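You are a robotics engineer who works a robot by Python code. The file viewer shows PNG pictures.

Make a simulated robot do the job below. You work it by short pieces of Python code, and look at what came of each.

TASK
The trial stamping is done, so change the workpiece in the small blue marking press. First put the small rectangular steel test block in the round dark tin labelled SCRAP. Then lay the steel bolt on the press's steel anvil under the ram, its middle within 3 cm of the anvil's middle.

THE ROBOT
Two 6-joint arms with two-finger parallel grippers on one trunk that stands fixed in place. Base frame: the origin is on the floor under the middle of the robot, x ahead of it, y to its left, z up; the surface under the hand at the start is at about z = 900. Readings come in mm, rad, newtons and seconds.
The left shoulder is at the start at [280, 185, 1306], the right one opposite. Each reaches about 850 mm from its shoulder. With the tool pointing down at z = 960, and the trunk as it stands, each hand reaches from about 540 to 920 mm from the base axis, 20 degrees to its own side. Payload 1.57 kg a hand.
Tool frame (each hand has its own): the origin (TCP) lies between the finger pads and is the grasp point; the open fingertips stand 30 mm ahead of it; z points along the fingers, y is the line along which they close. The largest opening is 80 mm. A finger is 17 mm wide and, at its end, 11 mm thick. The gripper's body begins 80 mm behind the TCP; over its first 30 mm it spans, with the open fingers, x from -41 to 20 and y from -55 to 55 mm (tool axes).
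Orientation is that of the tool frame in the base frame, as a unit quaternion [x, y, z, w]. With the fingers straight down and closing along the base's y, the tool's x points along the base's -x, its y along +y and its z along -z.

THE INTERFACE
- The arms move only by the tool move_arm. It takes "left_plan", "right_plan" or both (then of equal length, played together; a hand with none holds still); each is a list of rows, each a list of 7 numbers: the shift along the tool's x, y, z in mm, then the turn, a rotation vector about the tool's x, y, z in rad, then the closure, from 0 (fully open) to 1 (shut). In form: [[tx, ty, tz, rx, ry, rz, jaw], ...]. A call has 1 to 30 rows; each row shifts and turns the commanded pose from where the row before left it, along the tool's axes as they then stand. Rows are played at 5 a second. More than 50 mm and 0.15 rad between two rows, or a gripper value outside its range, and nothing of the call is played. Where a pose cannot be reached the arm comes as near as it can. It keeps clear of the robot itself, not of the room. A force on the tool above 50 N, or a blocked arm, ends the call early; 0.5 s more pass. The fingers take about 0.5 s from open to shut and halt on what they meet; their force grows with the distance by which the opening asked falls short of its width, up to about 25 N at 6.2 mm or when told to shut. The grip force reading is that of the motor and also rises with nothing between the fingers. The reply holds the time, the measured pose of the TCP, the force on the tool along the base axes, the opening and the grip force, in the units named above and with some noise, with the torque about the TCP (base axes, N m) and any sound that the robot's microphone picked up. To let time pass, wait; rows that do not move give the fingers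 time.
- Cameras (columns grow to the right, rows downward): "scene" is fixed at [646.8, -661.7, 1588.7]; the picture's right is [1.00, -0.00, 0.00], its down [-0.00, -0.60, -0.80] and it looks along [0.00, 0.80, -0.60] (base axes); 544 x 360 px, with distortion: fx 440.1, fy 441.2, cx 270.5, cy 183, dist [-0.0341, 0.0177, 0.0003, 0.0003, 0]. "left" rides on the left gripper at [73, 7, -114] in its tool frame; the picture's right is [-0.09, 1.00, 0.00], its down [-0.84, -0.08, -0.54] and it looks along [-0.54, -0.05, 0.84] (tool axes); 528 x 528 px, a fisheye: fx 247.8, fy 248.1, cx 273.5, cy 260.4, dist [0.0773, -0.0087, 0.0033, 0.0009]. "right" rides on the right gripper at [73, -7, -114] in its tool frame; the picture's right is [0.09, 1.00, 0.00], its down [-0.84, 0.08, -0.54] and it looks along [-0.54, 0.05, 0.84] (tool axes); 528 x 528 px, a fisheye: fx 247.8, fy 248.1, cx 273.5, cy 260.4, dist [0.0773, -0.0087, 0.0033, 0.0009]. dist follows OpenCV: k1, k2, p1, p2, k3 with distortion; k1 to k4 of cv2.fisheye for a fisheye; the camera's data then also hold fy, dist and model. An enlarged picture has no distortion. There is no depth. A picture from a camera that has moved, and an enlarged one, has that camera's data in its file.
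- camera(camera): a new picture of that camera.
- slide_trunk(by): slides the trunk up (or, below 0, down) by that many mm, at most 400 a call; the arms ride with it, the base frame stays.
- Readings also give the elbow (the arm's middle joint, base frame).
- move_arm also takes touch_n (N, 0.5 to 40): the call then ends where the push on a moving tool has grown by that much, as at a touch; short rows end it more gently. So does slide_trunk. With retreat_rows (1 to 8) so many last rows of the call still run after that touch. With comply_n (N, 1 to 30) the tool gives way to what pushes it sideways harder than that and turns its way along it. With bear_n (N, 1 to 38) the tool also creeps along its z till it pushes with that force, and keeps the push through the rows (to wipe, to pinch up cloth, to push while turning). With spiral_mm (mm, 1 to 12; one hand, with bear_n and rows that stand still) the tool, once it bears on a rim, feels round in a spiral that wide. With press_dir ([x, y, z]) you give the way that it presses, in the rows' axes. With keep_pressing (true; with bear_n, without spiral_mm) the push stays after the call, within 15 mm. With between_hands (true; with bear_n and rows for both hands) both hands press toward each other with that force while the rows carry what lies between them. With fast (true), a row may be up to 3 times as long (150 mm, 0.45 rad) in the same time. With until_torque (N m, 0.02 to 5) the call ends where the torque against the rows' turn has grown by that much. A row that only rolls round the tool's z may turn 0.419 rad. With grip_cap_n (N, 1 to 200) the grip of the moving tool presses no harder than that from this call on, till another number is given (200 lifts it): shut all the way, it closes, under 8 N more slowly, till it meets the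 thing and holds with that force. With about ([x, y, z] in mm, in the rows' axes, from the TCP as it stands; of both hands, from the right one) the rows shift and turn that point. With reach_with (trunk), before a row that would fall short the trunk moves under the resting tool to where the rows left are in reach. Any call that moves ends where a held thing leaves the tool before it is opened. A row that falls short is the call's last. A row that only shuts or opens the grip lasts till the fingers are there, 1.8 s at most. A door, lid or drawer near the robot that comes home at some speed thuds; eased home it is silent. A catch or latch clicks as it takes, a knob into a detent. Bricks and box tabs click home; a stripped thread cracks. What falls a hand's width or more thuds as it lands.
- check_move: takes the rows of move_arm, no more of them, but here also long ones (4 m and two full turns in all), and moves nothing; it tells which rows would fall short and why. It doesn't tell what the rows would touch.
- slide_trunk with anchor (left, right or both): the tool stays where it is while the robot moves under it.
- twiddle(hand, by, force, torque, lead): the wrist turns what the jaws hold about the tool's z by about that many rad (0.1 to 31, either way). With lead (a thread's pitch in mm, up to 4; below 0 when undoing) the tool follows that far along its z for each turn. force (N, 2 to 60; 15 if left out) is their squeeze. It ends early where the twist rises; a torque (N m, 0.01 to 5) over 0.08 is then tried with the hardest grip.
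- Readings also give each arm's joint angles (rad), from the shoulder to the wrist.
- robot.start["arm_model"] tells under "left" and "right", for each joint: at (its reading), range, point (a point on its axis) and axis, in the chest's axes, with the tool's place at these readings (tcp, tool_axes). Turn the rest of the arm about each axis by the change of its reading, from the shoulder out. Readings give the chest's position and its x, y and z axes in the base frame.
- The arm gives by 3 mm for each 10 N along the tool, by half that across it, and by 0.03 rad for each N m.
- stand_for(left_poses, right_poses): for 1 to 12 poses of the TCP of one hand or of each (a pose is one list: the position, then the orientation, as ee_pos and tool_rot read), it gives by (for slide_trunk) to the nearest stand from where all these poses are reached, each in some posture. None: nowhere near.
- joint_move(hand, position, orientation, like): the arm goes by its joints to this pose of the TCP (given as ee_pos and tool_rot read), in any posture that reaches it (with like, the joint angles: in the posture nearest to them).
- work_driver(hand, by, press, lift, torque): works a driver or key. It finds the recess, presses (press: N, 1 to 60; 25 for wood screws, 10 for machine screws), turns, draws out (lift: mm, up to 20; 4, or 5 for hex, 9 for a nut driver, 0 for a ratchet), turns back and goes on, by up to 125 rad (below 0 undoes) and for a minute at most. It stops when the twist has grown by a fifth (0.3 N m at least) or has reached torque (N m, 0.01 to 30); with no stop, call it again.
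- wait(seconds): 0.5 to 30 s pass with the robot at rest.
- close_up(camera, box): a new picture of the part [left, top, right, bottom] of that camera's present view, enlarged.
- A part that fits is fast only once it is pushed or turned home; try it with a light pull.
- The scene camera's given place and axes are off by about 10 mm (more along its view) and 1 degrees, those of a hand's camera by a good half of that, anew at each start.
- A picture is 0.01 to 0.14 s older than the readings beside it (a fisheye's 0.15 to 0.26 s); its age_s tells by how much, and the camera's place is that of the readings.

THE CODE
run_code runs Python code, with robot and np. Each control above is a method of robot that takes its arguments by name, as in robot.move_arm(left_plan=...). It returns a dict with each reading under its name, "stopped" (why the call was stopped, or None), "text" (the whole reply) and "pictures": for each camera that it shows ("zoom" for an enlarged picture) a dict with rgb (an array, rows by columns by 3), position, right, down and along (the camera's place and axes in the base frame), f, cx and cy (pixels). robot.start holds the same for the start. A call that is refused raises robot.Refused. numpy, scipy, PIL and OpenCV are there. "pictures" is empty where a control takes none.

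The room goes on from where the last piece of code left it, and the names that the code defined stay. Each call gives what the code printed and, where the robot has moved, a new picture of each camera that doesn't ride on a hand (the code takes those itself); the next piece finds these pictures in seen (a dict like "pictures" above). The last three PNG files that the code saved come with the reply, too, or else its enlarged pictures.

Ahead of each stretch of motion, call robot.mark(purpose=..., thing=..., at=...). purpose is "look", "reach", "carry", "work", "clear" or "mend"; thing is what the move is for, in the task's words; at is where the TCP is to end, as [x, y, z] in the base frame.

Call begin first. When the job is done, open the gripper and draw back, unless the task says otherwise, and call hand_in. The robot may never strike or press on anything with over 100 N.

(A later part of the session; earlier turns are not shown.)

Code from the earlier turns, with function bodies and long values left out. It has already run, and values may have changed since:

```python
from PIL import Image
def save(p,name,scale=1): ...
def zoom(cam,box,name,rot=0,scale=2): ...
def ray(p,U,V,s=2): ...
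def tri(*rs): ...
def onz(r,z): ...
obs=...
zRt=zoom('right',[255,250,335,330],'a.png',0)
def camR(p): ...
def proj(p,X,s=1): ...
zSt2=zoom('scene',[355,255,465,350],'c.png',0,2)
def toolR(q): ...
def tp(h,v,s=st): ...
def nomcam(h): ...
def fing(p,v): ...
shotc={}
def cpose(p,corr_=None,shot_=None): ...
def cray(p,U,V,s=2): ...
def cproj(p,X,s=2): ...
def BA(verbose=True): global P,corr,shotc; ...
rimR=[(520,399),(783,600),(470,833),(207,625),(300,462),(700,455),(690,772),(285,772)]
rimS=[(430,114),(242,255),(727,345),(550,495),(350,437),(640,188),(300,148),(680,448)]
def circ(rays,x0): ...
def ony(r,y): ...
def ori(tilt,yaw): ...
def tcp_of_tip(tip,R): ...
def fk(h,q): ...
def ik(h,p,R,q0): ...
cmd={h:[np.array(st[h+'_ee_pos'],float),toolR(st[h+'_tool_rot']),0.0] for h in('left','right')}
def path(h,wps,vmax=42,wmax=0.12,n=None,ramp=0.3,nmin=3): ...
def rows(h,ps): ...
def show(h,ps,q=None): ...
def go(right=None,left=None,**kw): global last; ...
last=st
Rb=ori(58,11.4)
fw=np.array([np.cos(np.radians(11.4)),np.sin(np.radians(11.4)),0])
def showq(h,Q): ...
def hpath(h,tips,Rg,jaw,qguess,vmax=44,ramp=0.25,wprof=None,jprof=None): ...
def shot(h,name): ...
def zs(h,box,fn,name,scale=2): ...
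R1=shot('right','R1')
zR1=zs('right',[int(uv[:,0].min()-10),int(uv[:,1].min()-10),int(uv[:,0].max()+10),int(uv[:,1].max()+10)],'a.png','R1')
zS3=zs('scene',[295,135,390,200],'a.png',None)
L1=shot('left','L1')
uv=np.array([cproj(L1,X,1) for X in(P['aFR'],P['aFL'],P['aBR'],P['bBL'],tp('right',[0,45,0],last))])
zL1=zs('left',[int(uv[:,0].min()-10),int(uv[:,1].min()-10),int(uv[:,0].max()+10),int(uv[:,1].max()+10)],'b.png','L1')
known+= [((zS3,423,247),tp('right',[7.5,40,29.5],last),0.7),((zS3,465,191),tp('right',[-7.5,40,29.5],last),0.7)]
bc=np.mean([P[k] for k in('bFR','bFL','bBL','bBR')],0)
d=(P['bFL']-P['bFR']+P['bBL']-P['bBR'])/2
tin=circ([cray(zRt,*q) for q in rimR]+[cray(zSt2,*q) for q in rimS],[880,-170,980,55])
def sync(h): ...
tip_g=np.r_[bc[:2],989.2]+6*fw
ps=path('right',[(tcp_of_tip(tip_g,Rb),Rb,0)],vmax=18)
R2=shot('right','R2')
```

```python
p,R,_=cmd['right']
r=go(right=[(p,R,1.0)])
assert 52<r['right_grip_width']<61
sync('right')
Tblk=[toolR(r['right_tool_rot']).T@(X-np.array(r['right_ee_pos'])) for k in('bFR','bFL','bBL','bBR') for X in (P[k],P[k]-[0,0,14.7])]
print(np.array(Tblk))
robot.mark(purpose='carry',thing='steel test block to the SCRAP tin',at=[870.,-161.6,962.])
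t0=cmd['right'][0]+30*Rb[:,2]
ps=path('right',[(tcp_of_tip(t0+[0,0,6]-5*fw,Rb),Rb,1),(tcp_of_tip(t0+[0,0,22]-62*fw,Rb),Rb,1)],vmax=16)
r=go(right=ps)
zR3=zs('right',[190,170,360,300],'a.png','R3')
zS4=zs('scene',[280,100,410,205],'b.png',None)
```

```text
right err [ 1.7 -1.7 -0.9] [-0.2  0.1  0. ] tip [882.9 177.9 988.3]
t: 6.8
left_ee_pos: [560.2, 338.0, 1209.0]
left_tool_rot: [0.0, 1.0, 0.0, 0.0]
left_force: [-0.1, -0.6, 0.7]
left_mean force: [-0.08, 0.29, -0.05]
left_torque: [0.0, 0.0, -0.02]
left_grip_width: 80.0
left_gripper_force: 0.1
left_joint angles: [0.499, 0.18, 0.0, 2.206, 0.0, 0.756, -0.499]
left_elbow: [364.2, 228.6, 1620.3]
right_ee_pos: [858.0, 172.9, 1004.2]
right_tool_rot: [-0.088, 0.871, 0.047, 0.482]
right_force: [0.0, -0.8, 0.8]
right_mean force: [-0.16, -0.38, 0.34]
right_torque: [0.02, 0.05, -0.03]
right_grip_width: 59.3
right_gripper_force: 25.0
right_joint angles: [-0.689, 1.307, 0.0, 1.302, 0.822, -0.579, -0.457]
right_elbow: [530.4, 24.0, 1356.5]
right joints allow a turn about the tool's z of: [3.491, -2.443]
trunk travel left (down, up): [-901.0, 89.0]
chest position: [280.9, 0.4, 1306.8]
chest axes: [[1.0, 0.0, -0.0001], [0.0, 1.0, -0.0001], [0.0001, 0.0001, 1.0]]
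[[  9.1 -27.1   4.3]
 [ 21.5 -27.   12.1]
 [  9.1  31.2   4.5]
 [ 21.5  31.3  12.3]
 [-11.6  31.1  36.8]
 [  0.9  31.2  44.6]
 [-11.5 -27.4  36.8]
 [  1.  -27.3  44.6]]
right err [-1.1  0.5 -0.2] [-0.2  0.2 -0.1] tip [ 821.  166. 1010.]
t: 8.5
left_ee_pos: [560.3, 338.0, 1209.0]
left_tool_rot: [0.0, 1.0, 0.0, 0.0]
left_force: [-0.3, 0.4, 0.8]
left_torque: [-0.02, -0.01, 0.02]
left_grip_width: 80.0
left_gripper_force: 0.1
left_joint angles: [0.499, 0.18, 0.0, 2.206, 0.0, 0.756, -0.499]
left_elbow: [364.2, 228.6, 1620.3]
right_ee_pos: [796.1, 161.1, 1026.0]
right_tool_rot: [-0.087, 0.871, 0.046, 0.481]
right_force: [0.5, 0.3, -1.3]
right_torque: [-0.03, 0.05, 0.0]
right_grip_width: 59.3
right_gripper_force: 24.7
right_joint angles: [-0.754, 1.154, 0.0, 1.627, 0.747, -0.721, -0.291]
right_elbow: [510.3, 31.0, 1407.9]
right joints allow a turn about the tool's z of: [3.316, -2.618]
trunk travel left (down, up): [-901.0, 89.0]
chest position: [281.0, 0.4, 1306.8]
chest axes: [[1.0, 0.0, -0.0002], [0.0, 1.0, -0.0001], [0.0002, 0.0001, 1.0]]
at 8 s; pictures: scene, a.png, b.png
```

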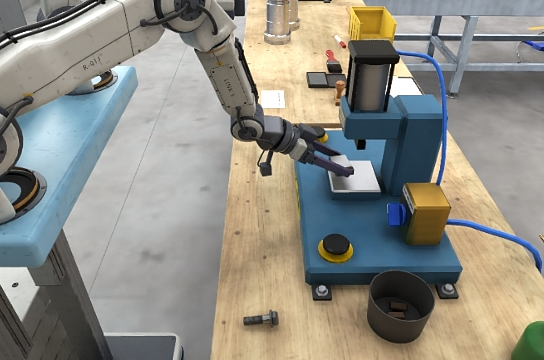

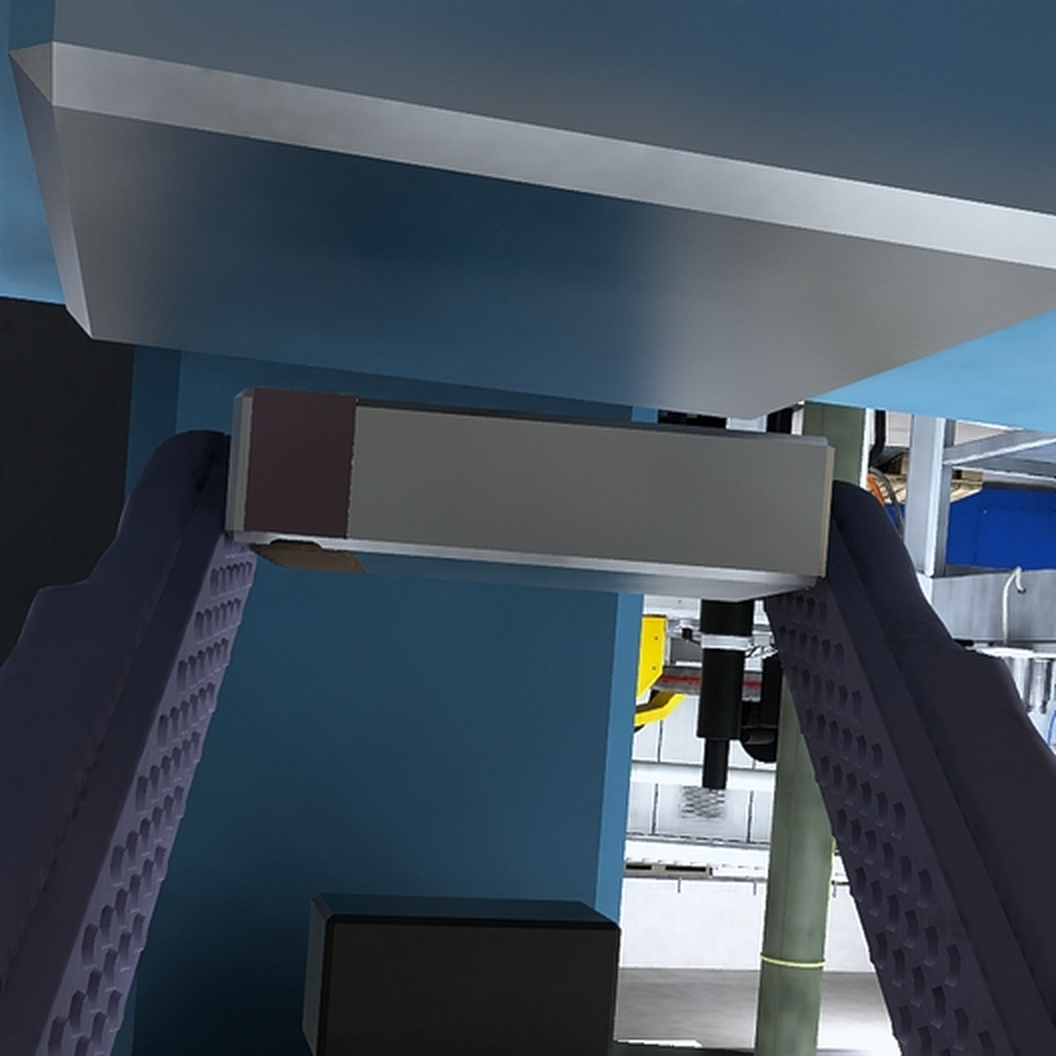

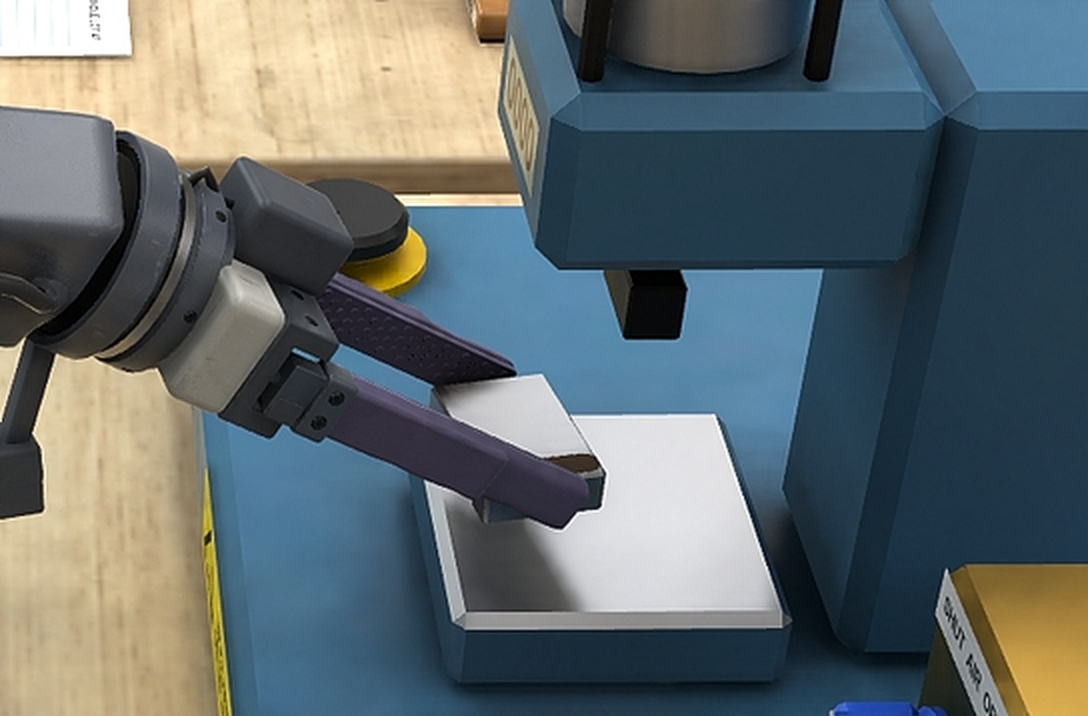

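```python
import itertools
def boxpts(x,y,z,n=4): return np.array(list(itertools.product(np.linspace(*x,n),np.linspace(*y,n),np.linspace(*z,n))))
def handpts(j):
    w=max(40*(1-j),held_w/2)
    return np.vstack([boxpts((-8.5,8.5),(w,w+11),(0,30)),boxpts((-8.5,8.5),(-w-11,-w),(0,30)),boxpts((-10,10),(w,w+15),(-80,0)),boxpts((-10,10),(-w-15,-w),(-80,0)),
      boxpts((-41,20),(-55,55),(-112,-80),6),boxpts((-40,40),(-45,45),(-260,-112),6),boxpts((55,95),(-25,10),(-148,-112))]+([heldpts] if heldpts is not None else []))
OB={'head':([803,120,1100],[920,220,1280]),'ram':([840,150,1060],[860,191,1100]),'col':([918,124,950],[1020,220,1160]),'anvil':([790,111,950],[901,231,979.6]),'base':([719,-88,899],[1020,432,953]),
 'btn':([750,-75,950],[810,-12,978]),'valve':([882,-28,950],[995,48,1050]),'table':([545,-900,860],[1100,430,899.2]),'tin':([824,-216,899],[932,-107,969])}
def clear(ps):
    for p,R,j in ps:
        X=p+handpts(j)@R.T
        d={k:np.linalg.norm(np.maximum(0,np.maximum(np.array(a)-X,X-np.array(b))),axis=1).min() for k,(a,b) in OB.items()}
        print((p+30*R[:,2]).round(),{k:round(float(v)) for k,v in d.items() if v<60})
held_w=59.3;heldpts=np.array(Tblk)-[0,2,0]
Rt=ori(18,0);tip_tin=np.array([878.3+8,-161.6,925.])
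tip_up=tip_tin+[-12,0,75]
ps=hpath('right',[[795,110,1028],[808,-50,1045],[858,-150,1028],tip_up],Rt,1.0,[-0.05,1.03,0,1.37,-0.02,0.45,0.07],vmax=38,wprof=[0.06,0.6,0.94,1])
show('right',ps);clear(ps)
print(robot.check_move(right_plan=rows('right',ps))['text'])
```

```text
tip [ 819.3  161.5 1011.9] tilt 58 j 1.00 wrist [ 608.3  119.8 1148.9] cam [ 646.3  126.8 1023.5] [-0.75, 1.14, -0.0, 1.65, 0.74, -0.72, -0.28] 0.0
tip [ 810.5  148.8 1016.8] tilt 56 j 1.00 wrist [ 602.9  109.6 1159.7] cam [ 637.8  114.7 1033.2] [-0.74, 1.1, 0.0, 1.71, 0.73, -0.71, -0.28] 0.0
tip [ 798.5  127.1 1024. ] tilt 53 j 1.00 wrist [ 597.5   91.3 1176.9] cam [ 626.6   94.1 1048.9] [-0.72, 1.03, 0.0, 1.81, 0.71, -0.68, -0.27] 0.0
tip [ 795.2   94.8 1030.6] tilt 50 j 1.00 wrist [ 603.2   63.8 1195.6] cam [ 624.4   65.7 1066.1] [-0.66, 0.96, -0.0, 1.89, 0.67, -0.63, -0.25] 0.0
tip [ 796.5   60.  1036. ] tilt 45 j 1.00 wrist [ 618.7   30.3 1216.3] cam [ 628.8   34.  1085.4] [-0.57, 0.9, -0.0, 1.94, 0.59, -0.52, -0.21] 0.0
tip [ 799.2   24.  1040.5] tilt 40 j 1.00 wrist [ 639.3   -6.6 1236.8] cam [ 636.6    0.  1105.7] [-0.46, 0.84, -0.0, 1.96, 0.49, -0.37, -0.17] 0.0
tip [ 802.9  -12.  1043.7] tilt 34 j 1.00 wrist [ 661.9  -42.7 1253.9] cam [ 646.9  -33.9 1123.8] [-0.36, 0.81, -0.0, 1.94, 0.38, -0.22, -0.12] 0.0
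tip [ 807.5  -46.4 1045. ] tilt 30 j 1.00 wrist [ 683.6  -74.7 1266.1] cam [ 658.1  -65.4 1137.6] [-0.27, 0.79, 0.0, 1.9, 0.28, -0.07, -0.07] 0.0
tip [ 816.9  -81.3 1043.6] tilt 26 j 1.00 wrist [ 707.1 -104.5 1272.6] cam [ 673.5  -95.8 1146. ] [-0.19, 0.8, -0.0, 1.83, 0.19, 0.05, -0.03] 0.0
tip [ 833.9 -116.6 1038.9] tilt 23 j 1.00 wrist [ 736.1 -132.5 1273.9] cam [ 695.9 -125.5 1149.1] [-0.11, 0.84, -0.0, 1.72, 0.1, 0.18, 0.01] 0.0
tip [ 852.7 -144.2 1031. ] tilt 20 j 1.00 wrist [ 764.1 -152.1 1270. ] cam [ 719.1 -148.1 1146.7] [-0.07, 0.91, -0.0, 1.59, 0.03, 0.29, 0.05] 0.0
tip [ 864.6 -155.8 1019.5] tilt 19 j 1.00 wrist [ 781.4 -158.9 1260.5] cam [ 733.7 -157.3 1138.2] [-0.05, 0.97, -0.0, 1.5, -0.01, 0.35, 0.07] 0.0
tip [ 871.9 -160.4 1005. ] tilt 18 j 1.00 wrist [ 792.1 -161.1 1247.2] cam [ 742.6 -160.8 1125.6] [-0.05, 1.02, 0.0, 1.43, -0.03, 0.37, 0.07] 0.0
tip [ 874.3 -161.6 1000. ] tilt 18 j 1.00 wrist [ 795.5 -161.5 1242.5] cam [ 745.6 -161.6 1121.1] [-0.04, 1.04, -0.0, 1.41, -0.04, 0.38, 0.08] 0.0
[ 819.  161. 1012.] {'head': 47, 'ram': 44, 'anvil': 24, 'base': 50}
[ 810.  149. 1017.] {'head': 51, 'ram': 44, 'anvil': 28, 'base': 54}
[ 798.  127. 1024.] {'head': 58, 'ram': 47, 'anvil': 34}
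[ 795.   95. 1031.] {'head': 52, 'ram': 51, 'anvil': 41}
[ 797.   60. 1036.] {'head': 48, 'anvil': 50, 'btn': 60}
[ 799.   24. 1040.] {'btn': 50}
[ 803.  -12. 1044.] {'btn': 51}
[ 807.  -46. 1045.] {'btn': 52}
[ 817.  -81. 1044.] {'btn': 56, 'valve': 58, 'tin': 59}
[ 834. -117. 1039.] {'btn': 58, 'tin': 54}
[ 853. -144. 1031.] {'tin': 47}
[ 865. -156. 1020.] {'tin': 36}
[ 872. -160. 1005.] {'base': 58, 'tin': 22}
[ 874. -162. 1000.] {'base': 55, 'tin': 17}
every row is in reach
at 8 s; pictures: scene
```

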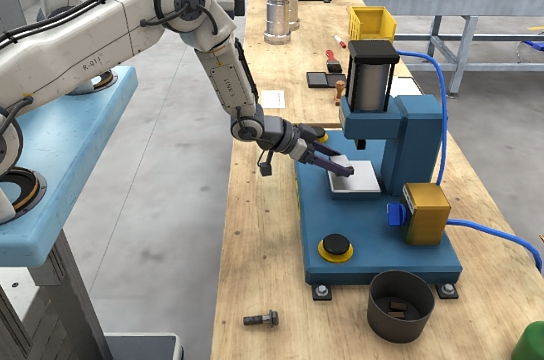

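```python
r=go(right=ps)
R4=shot('right','R4');save(R4,'R1.png',2)
zR4=zs('right',[180,140,370,310],'a.png','R4')
from PIL import ImageDraw
def overlay(z,fn,Xs,s=2):
    im=Image.open(fn).convert('RGB');d=ImageDraw.Draw(im)
    for X in Xs:
        u,v=cproj(z,X,s);d.ellipse([u-2,v-2,u+2,v+2],fill=(255,0,0))
    im.save(fn)
tc=tin[0];ring=[[tc[0]+tc[3]*np.cos(a),tc[1]+tc[3]*np.sin(a),tc[2]] for a in np.linspace(0,6.28,30)]
overlay(zR4,'a.png',ring)
zS5=zs('scene',[350,230,460,350],'b.png',None)
overlay(zS5,'b.png',[tp('right',v,last) for v in heldpts])
```

```text
right err [-75.2 121.3  41.4] [  5.4 -12.3   4.3] tip [ 804.8  -36.8 1044.1]
t: 10.6
left_ee_pos: [560.2, 338.0, 1209.0]
left_tool_rot: [0.0, 1.0, 0.0, 0.0]
left_force: [-0.1, 0.3, 0.0]
left_torque: [0.0, 0.06, 0.0]
left_grip_width: 80.0
left_gripper_force: 0.0
left_joint angles: [0.497, 0.18, 0.0, 2.206, 0.0, 0.756, -0.499]
left_elbow: [364.2, 228.6, 1620.3]
right_ee_pos: [789.8, -40.3, 1069.9]
right_tool_rot: [-0.03, 0.964, 0.052, 0.261]
right_force: [0.9, -0.4, -0.3]
right_torque: [0.0, -0.01, 0.01]
right_grip_width: 0.0
right_gripper_force: 19.8
right_joint angles: [-0.291, 0.791, 0.0, 1.909, 0.337, -0.101, -0.113]
right_elbow: [526.0, -113.7, 1511.6]
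right joints allow a turn about the tool's z of: [3.316, -2.967]
trunk travel left (down, up): [-901.0, 89.0]
chest position: [280.9, 0.4, 1306.8]
chest axes: [[1.0, 0.0001, -0.0001], [-0.0001, 1.0, 0.0], [0.0001, 0.0, 1.0]]
stopped in row 8 (right hand): the held thing left the tool; the commanded pose is now the measured one
at 11 s; pictures: scene, R1.png, a.png, b.png
```

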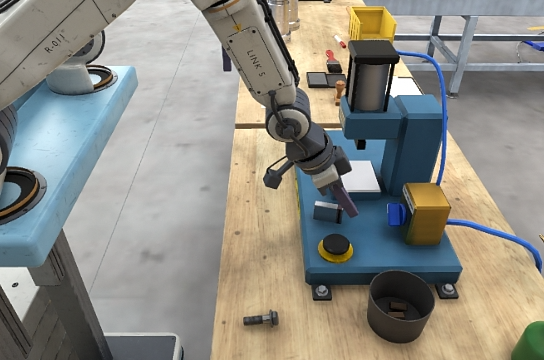

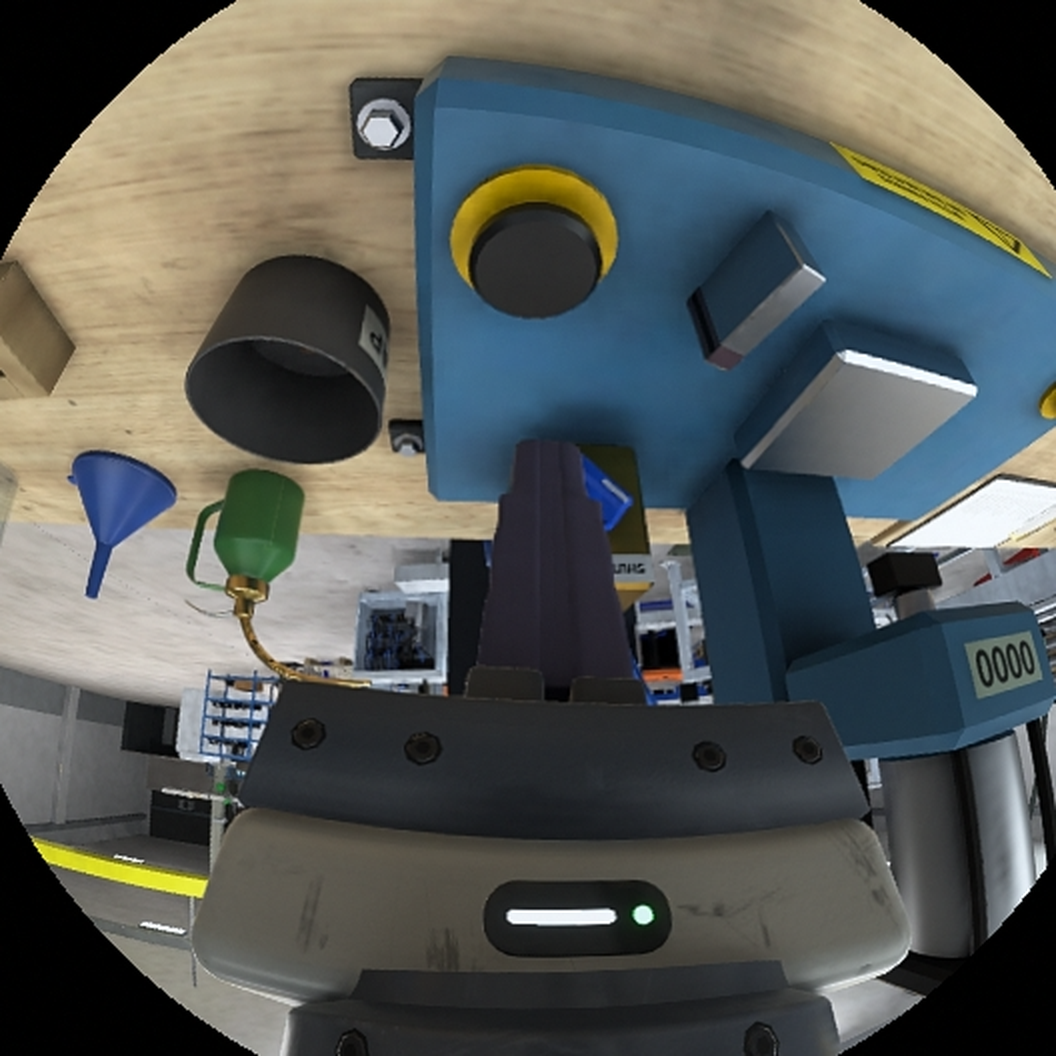

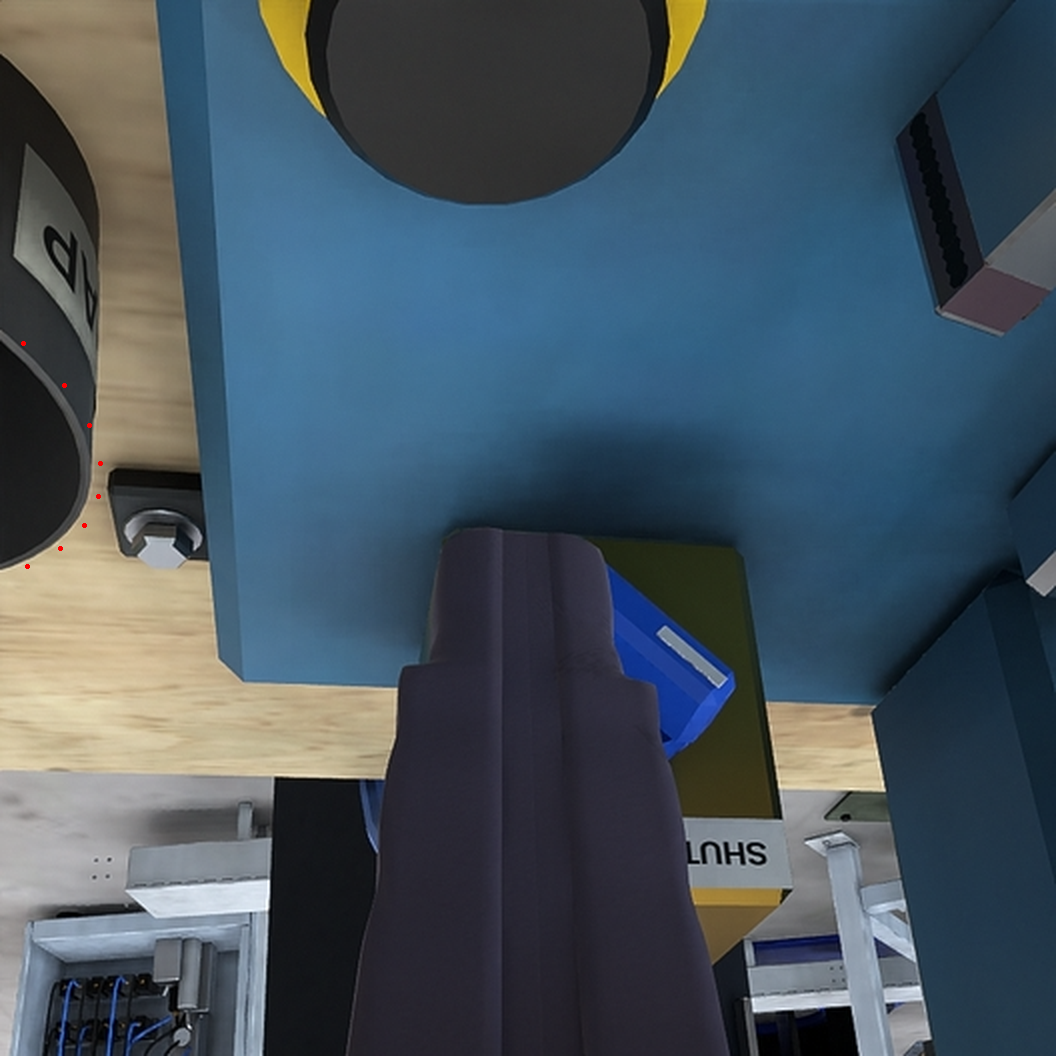

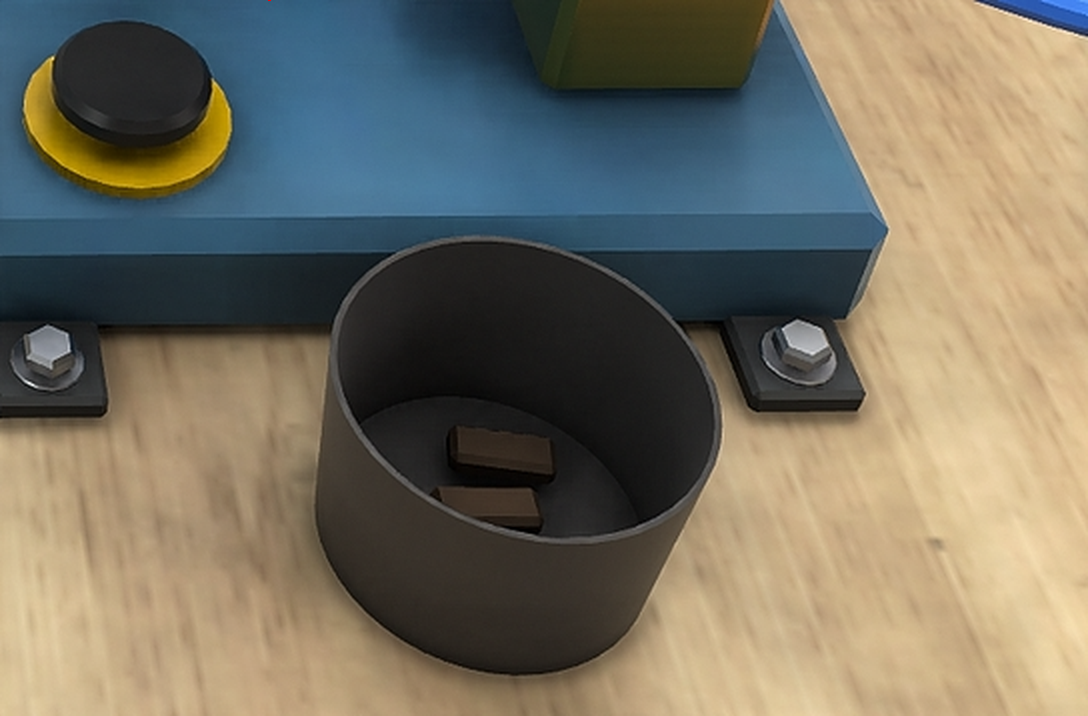

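```python
zR5=zs('right',[335,95,495,245],'a.png','R4')
zS6=zs('scene',[295,170,375,240],'b.png',None)
zR6=zs('right',[85,115,215,240],'c.png','R4')
```

```text
at 11 s; pictures: a.png, b.png, c.png
```

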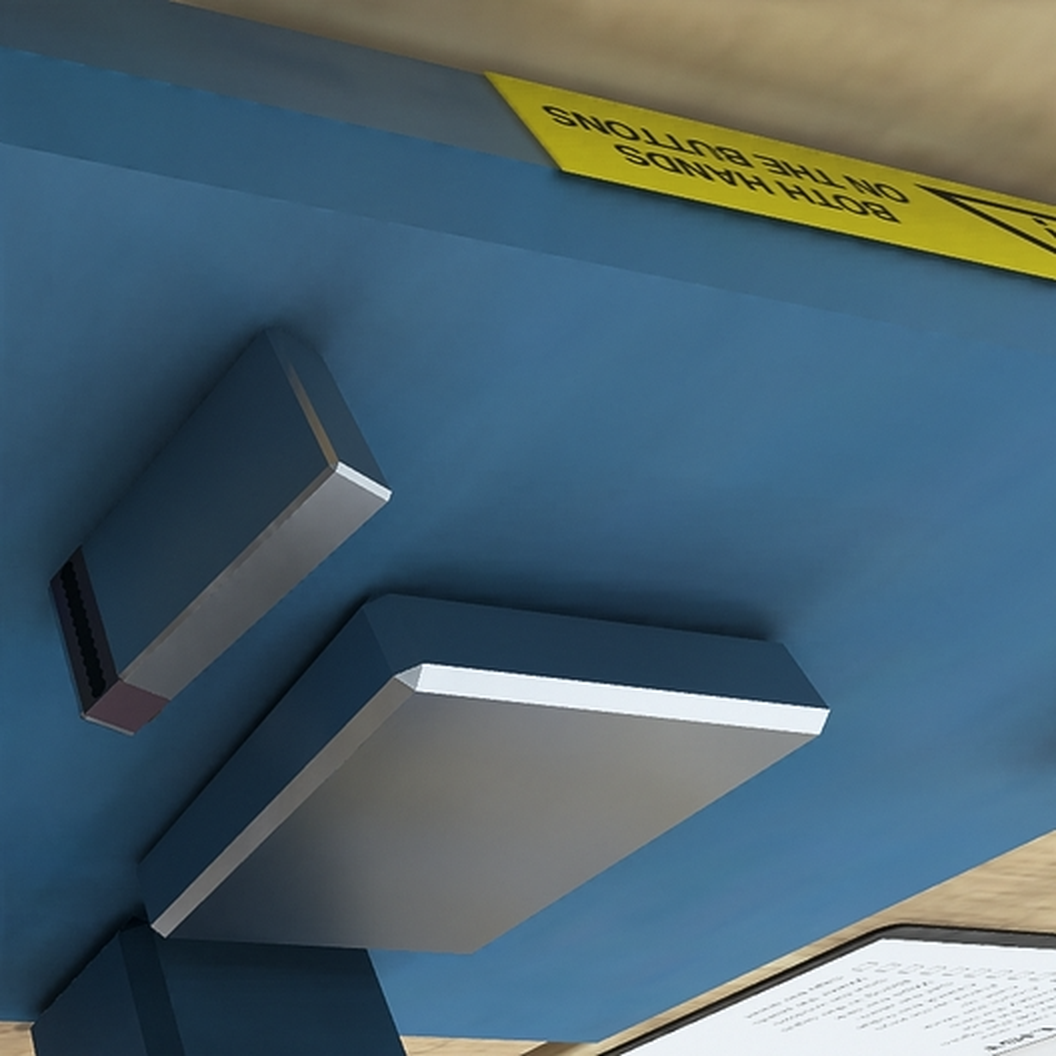

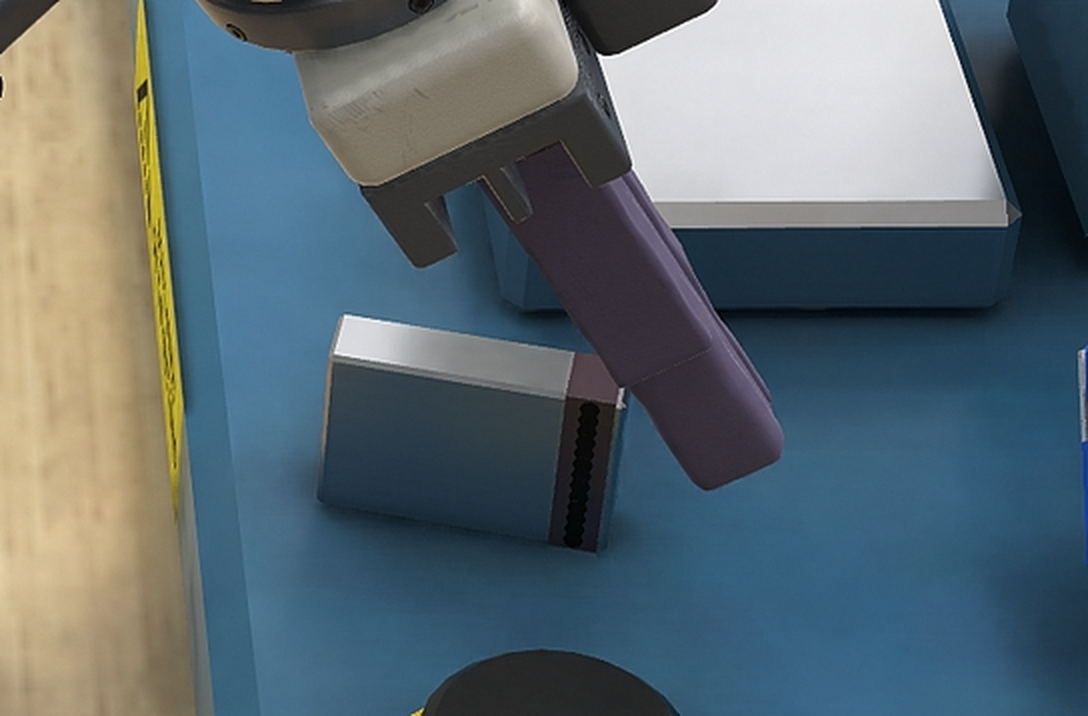

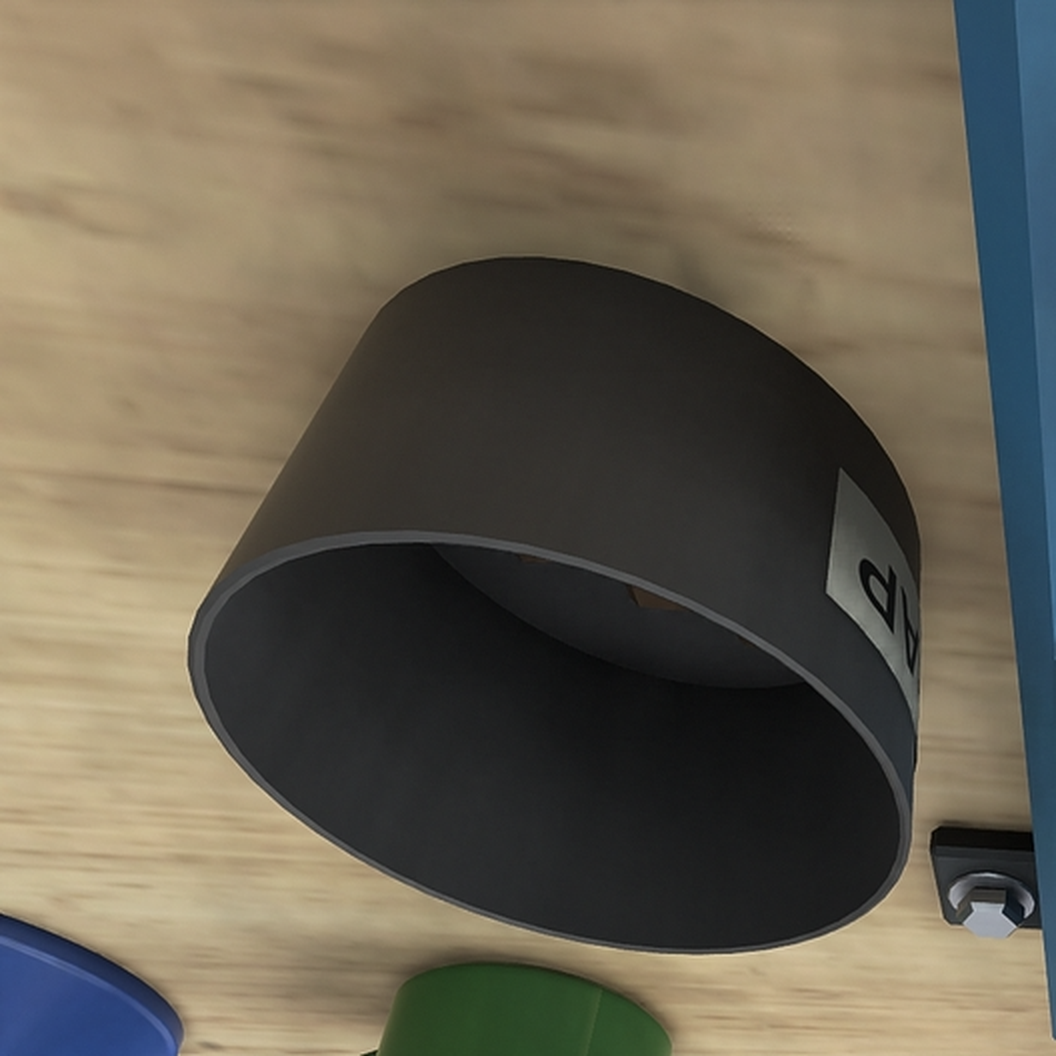

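```python
for k,q in {'aFR':(417,692),'aFL':(819,735),'aBR':(163,937),'lab1':(562,171)}.items(): obs[k].append((zR5,*q))
obs['foot2'].append((zR6,992,920));obs['foot1'].append((R4,377,131))
obs['aBL']=[(zR5,474,952),(zS4,716,415)]
obs['nFR']=[(zR5,336,469),(zS6,335,358)]
obs['nFL']=[(zR5,387,501),(zS6,345,316)]
obs['nBR']=[(zR5,84,714),(zS6,618,402)]
obs['nBL']=[(zR5,132,735)]
obs['nFRlow']=[(zR5,267,329),(zS6,319,498)]
obs['nBRlow']=[(zR5,49,583),(zS6,598,553)]
BA()
print(shotc)
rim4=[(400,536),(198,650),(905,830),(690,950),(400,870),(640,581),(800,675),(255,755),(280,558)]
print(circ([cray(zRt,*q) for q in rimR]+[cray(zSt2,*q) for q in rimS]+[cray(zR6,*q) for q in rim4],[880,-170,980,55]))
print(onz(cray(zR5,132,735),P['nFR'][2]))
```

```text
cost 39.6074755145943 max 2.7397690402073684
scene [-0.11, 0.54, 0.06] [-2.8  0.6 23.2]
left [-0.2, -0.38, 0.1] [-0.6  3.8 -3.8]
right [-0.37, 0.47, 0.45] [-1.6  1.7 -8.2]
aFR [794.6 114.9 979.5] [0.6 0.9 0.8] [0.2 0.2 0.1 0.2 0.3]
aFL [794.6 226.6 979.6] [0.6 1.  0.7] [0.2 0.1 0.1 0.1 0.1 0.2]
aBR [896.9 114.4 979.5] [0.8 1.  0.8] [0.1 0.2 0.3 0.  0.4]
bFR [862.2 145.4 994.5] [0.7 1.  0.8] [0.4 0.7 0.4 0.3 0.2]
bFL [850.8 202.6 994.2] [0.7 1.  0.8] [0.1 0.4 0.4 0.5 0.1]
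bBL [888.4 210.1 994.5] [0.7 1.1 0.8] [0.3 0.2 0.2 0.4 0.1]
bBR [899.9 152.8 994.6] [0.8 1.1 0.8] [0.2 0.4 0.6 0.4]
bFRlow [861.9 145.3 979.9] [0.7 1.  0.8] [0.2 0.3 0.3 0.1]
bFLlow [851.1 202.6 979.8] [0.7 1.  0.8] [0.1 0.4 0.4 0.3 0.4]
ramFR [ 841.7  151.  1060.5] [0.7 0.9 0.7] [0.1 0.1 0.2]
ramFL [ 842.3  190.3 1060.2] [0.8 1.  0.8] [0. 0.]
ramBR [ 859.1  151.6 1060.1] [0.9 1.3 0.9] [0.1 0.1]
k0 [566.2 330.4 899.5] [0.8 1.3 1.1] [0.1 0.  0.1]
k1 [613.4 291.9 899.5] [0.7 1.2 1.1] [0.2 0.4 0.3]
k2 [599.6 249.  899.5] [0.7 1.1 1.1] [0.1 0.3 0.1]
k3 [601.4 173.8 899.5] [0.7 0.9 1. ] [0.  0.1 0.1]
k4 [647.6 137.4 899.5] [0.7 0.9 1. ] [0.1 0.1 0. ]
k5 [581.4  64.8 899.4] [0.7 0.8 1. ] [0.1 0.2 0.2]
k6 [642.2  -9.1 899.5] [0.8 0.9 1.1] [0. 0.]
k7 [ 568.3 -166.3  899.4] [0.9 0.9 1.1] [0.1 0.2 0.2]
k8 [1014.3 -169.4  899.5] [1.7 1.2 1.1] [0.3 0.3]
foot1 [ 749.4 -107.4  921.5] [1.  0.9 1.3] [0.9 0.6 0.5]
foot2 [ 991.2 -105.7  918. ] [1.3 1.1 1.3] [0.4 0.4 0.6]
boltTip [ 606.2 -169.6  906.3] [1.  0.9 1.4] [0.1 0.1]
boltFl [ 653.7 -169.9  914.8] [0.9 0.9 1.3] [0.2 0.2 0.4]
lab1 [720.5  90.9 942.8] [0.7 0.8 0.9] [0.2 0.1 0.3 0.1]
lab2 [720.5 250.7 942.7] [0.7 1.1 0.9] [0.  0.1 0.1]
headTopFR [ 812.8  127.6 1160.1] [1.1 1.7 1.1] [0.1 0.1]
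headFrontTopR [ 805.9  128.8 1151.9] [1.1 1.7 1.2] [0.4 0.4]
headSideTopF [ 810.9  117.4 1153.7] [1.1 1.7 1.2] [0.3 0.3]
headFrontBotR [ 805.3  128.3 1108.1] [1.  1.7 1.3] [0.1 0.1]
headSideBotF [ 811.1  119.  1107.9] [1.1 1.7 1.4] [0.9 0.9]
capTopFR [ 811.2  130.4 1278.3] [1.1 1.8 0.8] [0.1 0.1]
capTopFL [ 811.5  206.8 1278.1] [1.2 2.1 0.8] [0. 0.]
aBL [896.1 227.4 979.4] [1.1 1.6 0.9] [0.3 0.3]
nFR [746.5  53.4 987.9] [1.  1.7 1.8] [0.2 0.2]
nFL [749.5  64.8 989.5] [1.  1.8 1.8] [0.2 0.2]
nBR [800.9  36.6 989.5] [1.  1.2 1.3] [0.3 0.3]
nFRlow [745.3  51.4 951.6] [0.9 1.6 1.9] [0. 0.]
nBRlow [801.2  36.5 949.6] [1.  1.2 1.4] [0.1 0.1]
{'L0': array([-0. ,  0. ,  0. ,  0.2,  0.1, -0.2]), 'L1': array([ 0. , -0. , -0. , -0.1, -0. , -0. ]), 'R0': array([-0. , -0. ,  0. , -0.1,  0.2,  0.2]), 'R1': array([ 0. , -0. ,  0. , -1.2, -0.4, -0.6]), 'R4': array([-0. ,  0. , -0. ,  1.4,  0. , -0. ])}
(array([ 878.3, -162. ,  968.4,   53.9]), array([ 0.1, -0.4, -0. ,  0.3,  0.7, -0.1,  0.5,  0.1,  0.3,  0.2,  0.2,
        0.1,  0.9,  1.1,  0.7, -0.3,  0. ,  0.7, -0.8,  0.3, -1.1, -0.1,
       -1.6, -1.7,  0.1]))
[806.9  51.1 987.9]
at 11 s; pictures: none, as the robot has not moved
```

```python
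heldpts=None;held_w=0
Rn=ori(14,-16);nc=np.array([775.3,51.3,970.])
tip_n=nc+Rn[:,2]*(12.5/np.cos(np.radians(14)));print(tip_n)
tip_na=tip_n-Rn[:,2]*48
OB['blk']=([745,36,950],[806,67,990])
ps=hpath('right',[[778,35,1028],tip_na],Rn,0.4,[-0.5,0.9,0,1.7,-0.6,0.4,0.3],vmax=24,wprof=[0.85,1],jprof=[1,1])
show('right',ps);clear(ps);clear([(tcp_of_tip(tip_n,Rn),Rn,0.4)])
print(robot.check_move(right_plan=rows('right',ps))['text'])
```

```text
[778.3  50.4 957.5]
tip [ 802.7  -30.  1044. ] tilt 29 j 0.92 wrist [ 682.8  -62.9 1266.7] cam [ 654.9  -49.2 1139.1] [-0.29, 0.79, -0.0, 1.89, 0.24, -0.05, 0.03] 0.0
tip [ 796.6  -11.  1042.3] tilt 24 j 0.72 wrist [ 697.2  -46.1 1274.5] cam [ 657.9  -23.5 1151.3] [-0.32, 0.81, 0.0, 1.81, 0.08, 0.1, 0.32] 0.0
tip [ 789.4    8.7 1038.2] tilt 20 j 0.53 wrist [ 708.2  -17.4 1278.5] cam [ 660.3    7.9 1158.9] [-0.37, 0.84, -0.0, 1.72, -0.08, 0.25, 0.61] 0.0
tip [ 782.3   25.9 1032.2] tilt 16 j 0.42 wrist [ 712.2   14.4 1277.1] cam [ 659.8   38.1 1159.1] [-0.43, 0.87, 0.0, 1.64, -0.21, 0.37, 0.84] 0.0
tip [ 775.2   40.5 1023.9] tilt 15 j 0.40 wrist [ 710.9   43.5 1270.6] cam [ 656.6   64.  1152.9] [-0.49, 0.91, -0.0, 1.58, -0.3, 0.45, 1.0] 0.0
tip [ 769.1   50.7 1009.5] tilt 14 j 0.40 wrist [ 708.8   64.8 1256.8] cam [ 653.1   81.9 1139.2] [-0.53, 0.96, 0.0, 1.53, -0.35, 0.5, 1.1] 0.0
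tip [ 767.1   53.6 1004.1] tilt 14 j 0.40 wrist [ 707.9   70.7 1251.5] cam [ 651.8   86.7 1133.9] [-0.54, 0.98, -0.0, 1.51, -0.37, 0.51, 1.13] 0.0
[ 803.  -30. 1044.] {}
[ 797.  -11. 1042.] {'btn': 57, 'blk': 58}
[ 789.    9. 1038.] {'btn': 53, 'blk': 49}
[ 782.   26. 1032.] {'head': 54, 'btn': 49, 'blk': 42}
[ 775.   40. 1024.] {'head': 36, 'anvil': 58, 'btn': 47, 'blk': 33}
[ 769.   51. 1009.] {'head': 22, 'anvil': 42, 'base': 54, 'btn': 43, 'blk': 18}
[ 767.   54. 1004.] {'head': 19, 'anvil': 37, 'base': 49, 'btn': 41, 'blk': 12}
[778.  50. 958.] {'head': 19, 'anvil': 24, 'base': 2, 'btn': 27, 'table': 56, 'blk': 4}
every row is in reach
at 11 s; pictures: scene
```

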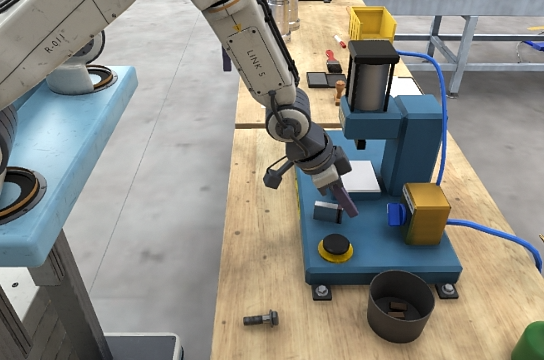

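```python
robot.mark(purpose='mend',thing='steel test block',at=list(map(float,tcp_of_tip(tip_n,Rn))))
r=go(right=ps)
zR7=zs('right',[190,120,360,290],'a.png','R7')
overlay(zR7,'a.png',[P[k] for k in('nFR','nFL','nBR','nFRlow','nBRlow')]+[tip_n+Rn[:,1]*24,tip_n-Rn[:,1]*24])
zS6=zs('scene',[270,70,400,240],'b.png',None)
```

```text
right err [1.1 0.3 0.5] [0.1 0.1 0. ] tip [ 768.2   54.  1004.6]
t: 12.8
left_ee_pos: [560.3, 338.0, 1209.0]
left_tool_rot: [0.0, 1.0, 0.0, 0.0]
left_force: [0.5, -0.7, 0.5]
left_torque: [0.01, 0.04, 0.02]
left_grip_width: 80.0
left_gripper_force: 0.1
left_joint angles: [0.499, 0.18, 0.0, 2.206, 0.0, 0.756, -0.499]
left_elbow: [364.2, 228.6, 1620.3]
right_ee_pos: [761.3, 55.9, 1033.7]
right_tool_rot: [0.138, 0.983, -0.016, 0.12]
right_force: [0.1, -0.4, 0.4]
right_torque: [0.01, 0.02, -0.01]
right_grip_width: 49.2
right_gripper_force: 0.0
right_joint angles: [-0.536, 0.977, 0.0, 1.503, -0.358, 0.52, 1.115]
right_elbow: [529.5, -38.2, 1457.9]
right joints allow a turn about the tool's z of: [1.92, -4.014]
trunk travel left (down, up): [-901.0, 89.0]
chest position: [280.9, 0.4, 1306.8]
chest axes: [[1.0, 0.0, -0.0001], [0.0, 1.0, -0.0001], [0.0001, 0.0001, 1.0]]
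at 13 s; pictures: scene, a.png, b.png
```

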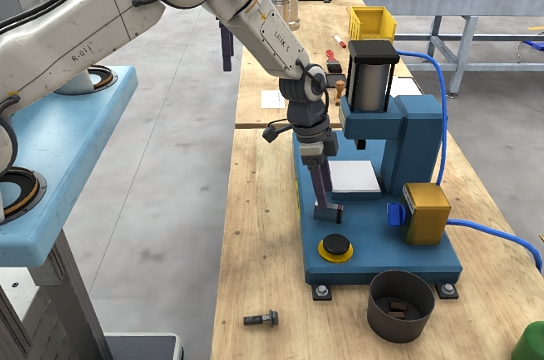

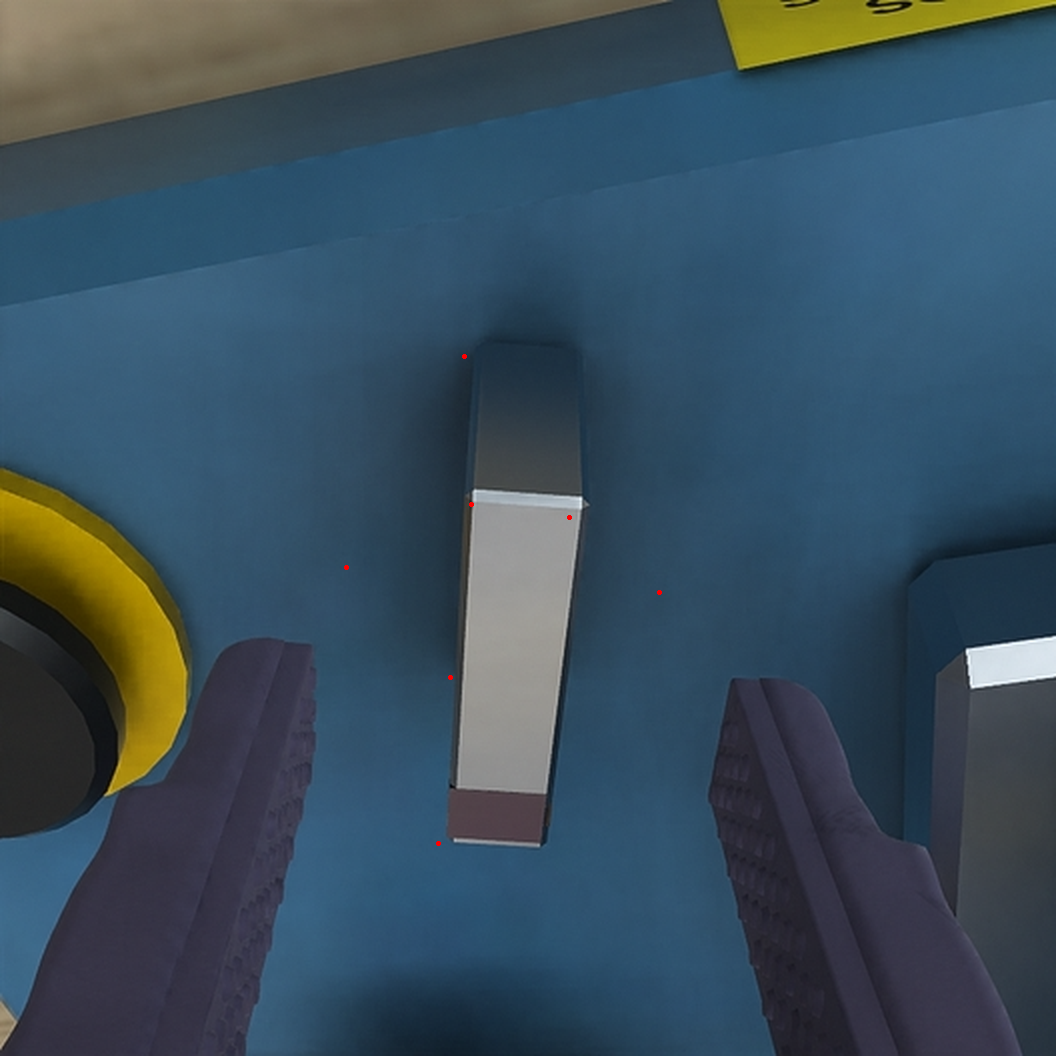

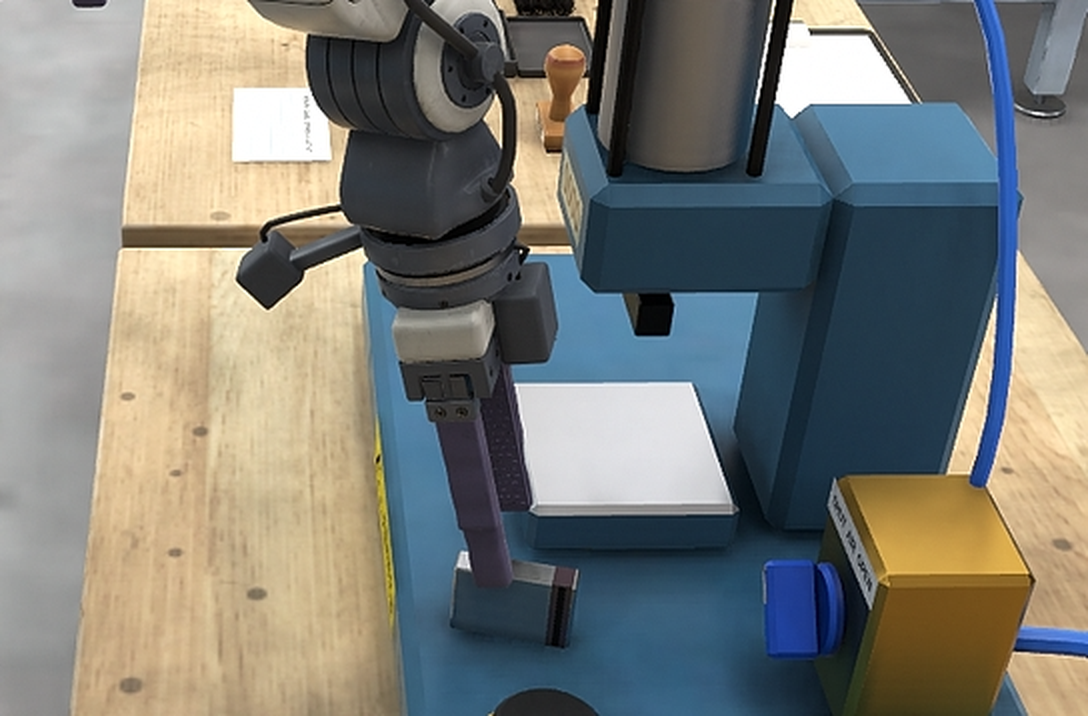

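```python
cs=[onz(cray(zR7,*q),989.5) for q in[(473,501),(581,508),(455,838),(541,843)]];print(np.array(cs),np.mean(cs,0))
sync('right')
tip_n2=tip_n+np.r_[(np.mean(cs,0)-nc)[:2],0]
ps=path('right',[(tcp_of_tip(tip_n2,Rn),Rn,0.5)],vmax=18)
ps.append((ps[-1][0],ps[-1][1],1.0))
r=go(right=ps)
zR8=zs('right',[190,120,360,290],'a.png','R8')
zS6=zs('scene',[295,170,375,240],'b.png',None)
```

```text
[[745.1  53.9 989.5]
 [748.4  66.3 989.5]
 [800.3  39.2 989.5]
 [803.7  51.6 989.5]] [774.4  52.8 989.5]
right err [-1.  -0.9 -1.2] [0.  0.1 0. ] tip [776.3  51.  956.3]
t: 14.5
left_ee_pos: [560.3, 338.0, 1209.0]
left_tool_rot: [0.0, 1.0, 0.0, 0.0]
left_force: [-0.1, -0.3, 1.0]
left_torque: [-0.02, 0.03, 0.01]
left_grip_width: 80.0
left_gripper_force: 0.1
left_joint angles: [0.499, 0.18, 0.0, 2.206, 0.0, 0.756, -0.499]
left_elbow: [364.2, 228.6, 1620.3]
right_ee_pos: [769.4, 53.0, 985.4]
right_tool_rot: [0.138, 0.983, -0.017, 0.12]
right_force: [0.1, 0.9, -0.5]
right_torque: [-0.04, -0.05, -0.01]
right_grip_width: 14.8
right_gripper_force: 25.1
right_joint angles: [-0.525, 1.101, 0.0, 1.426, -0.387, 0.475, 1.138]
right_elbow: [548.4, -30.0, 1423.2]
right joints allow a turn about the tool's z of: [1.745, -4.189]
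trunk travel left (down, up): [-901.0, 89.0]
chest position: [280.9, 0.4, 1306.8]
chest axes: [[1.0, 0.0, -0.0001], [0.0, 1.0, -0.0001], [0.0001, 0.0001, 1.0]]
at 15 s; pictures: scene, a.png, b.png
```

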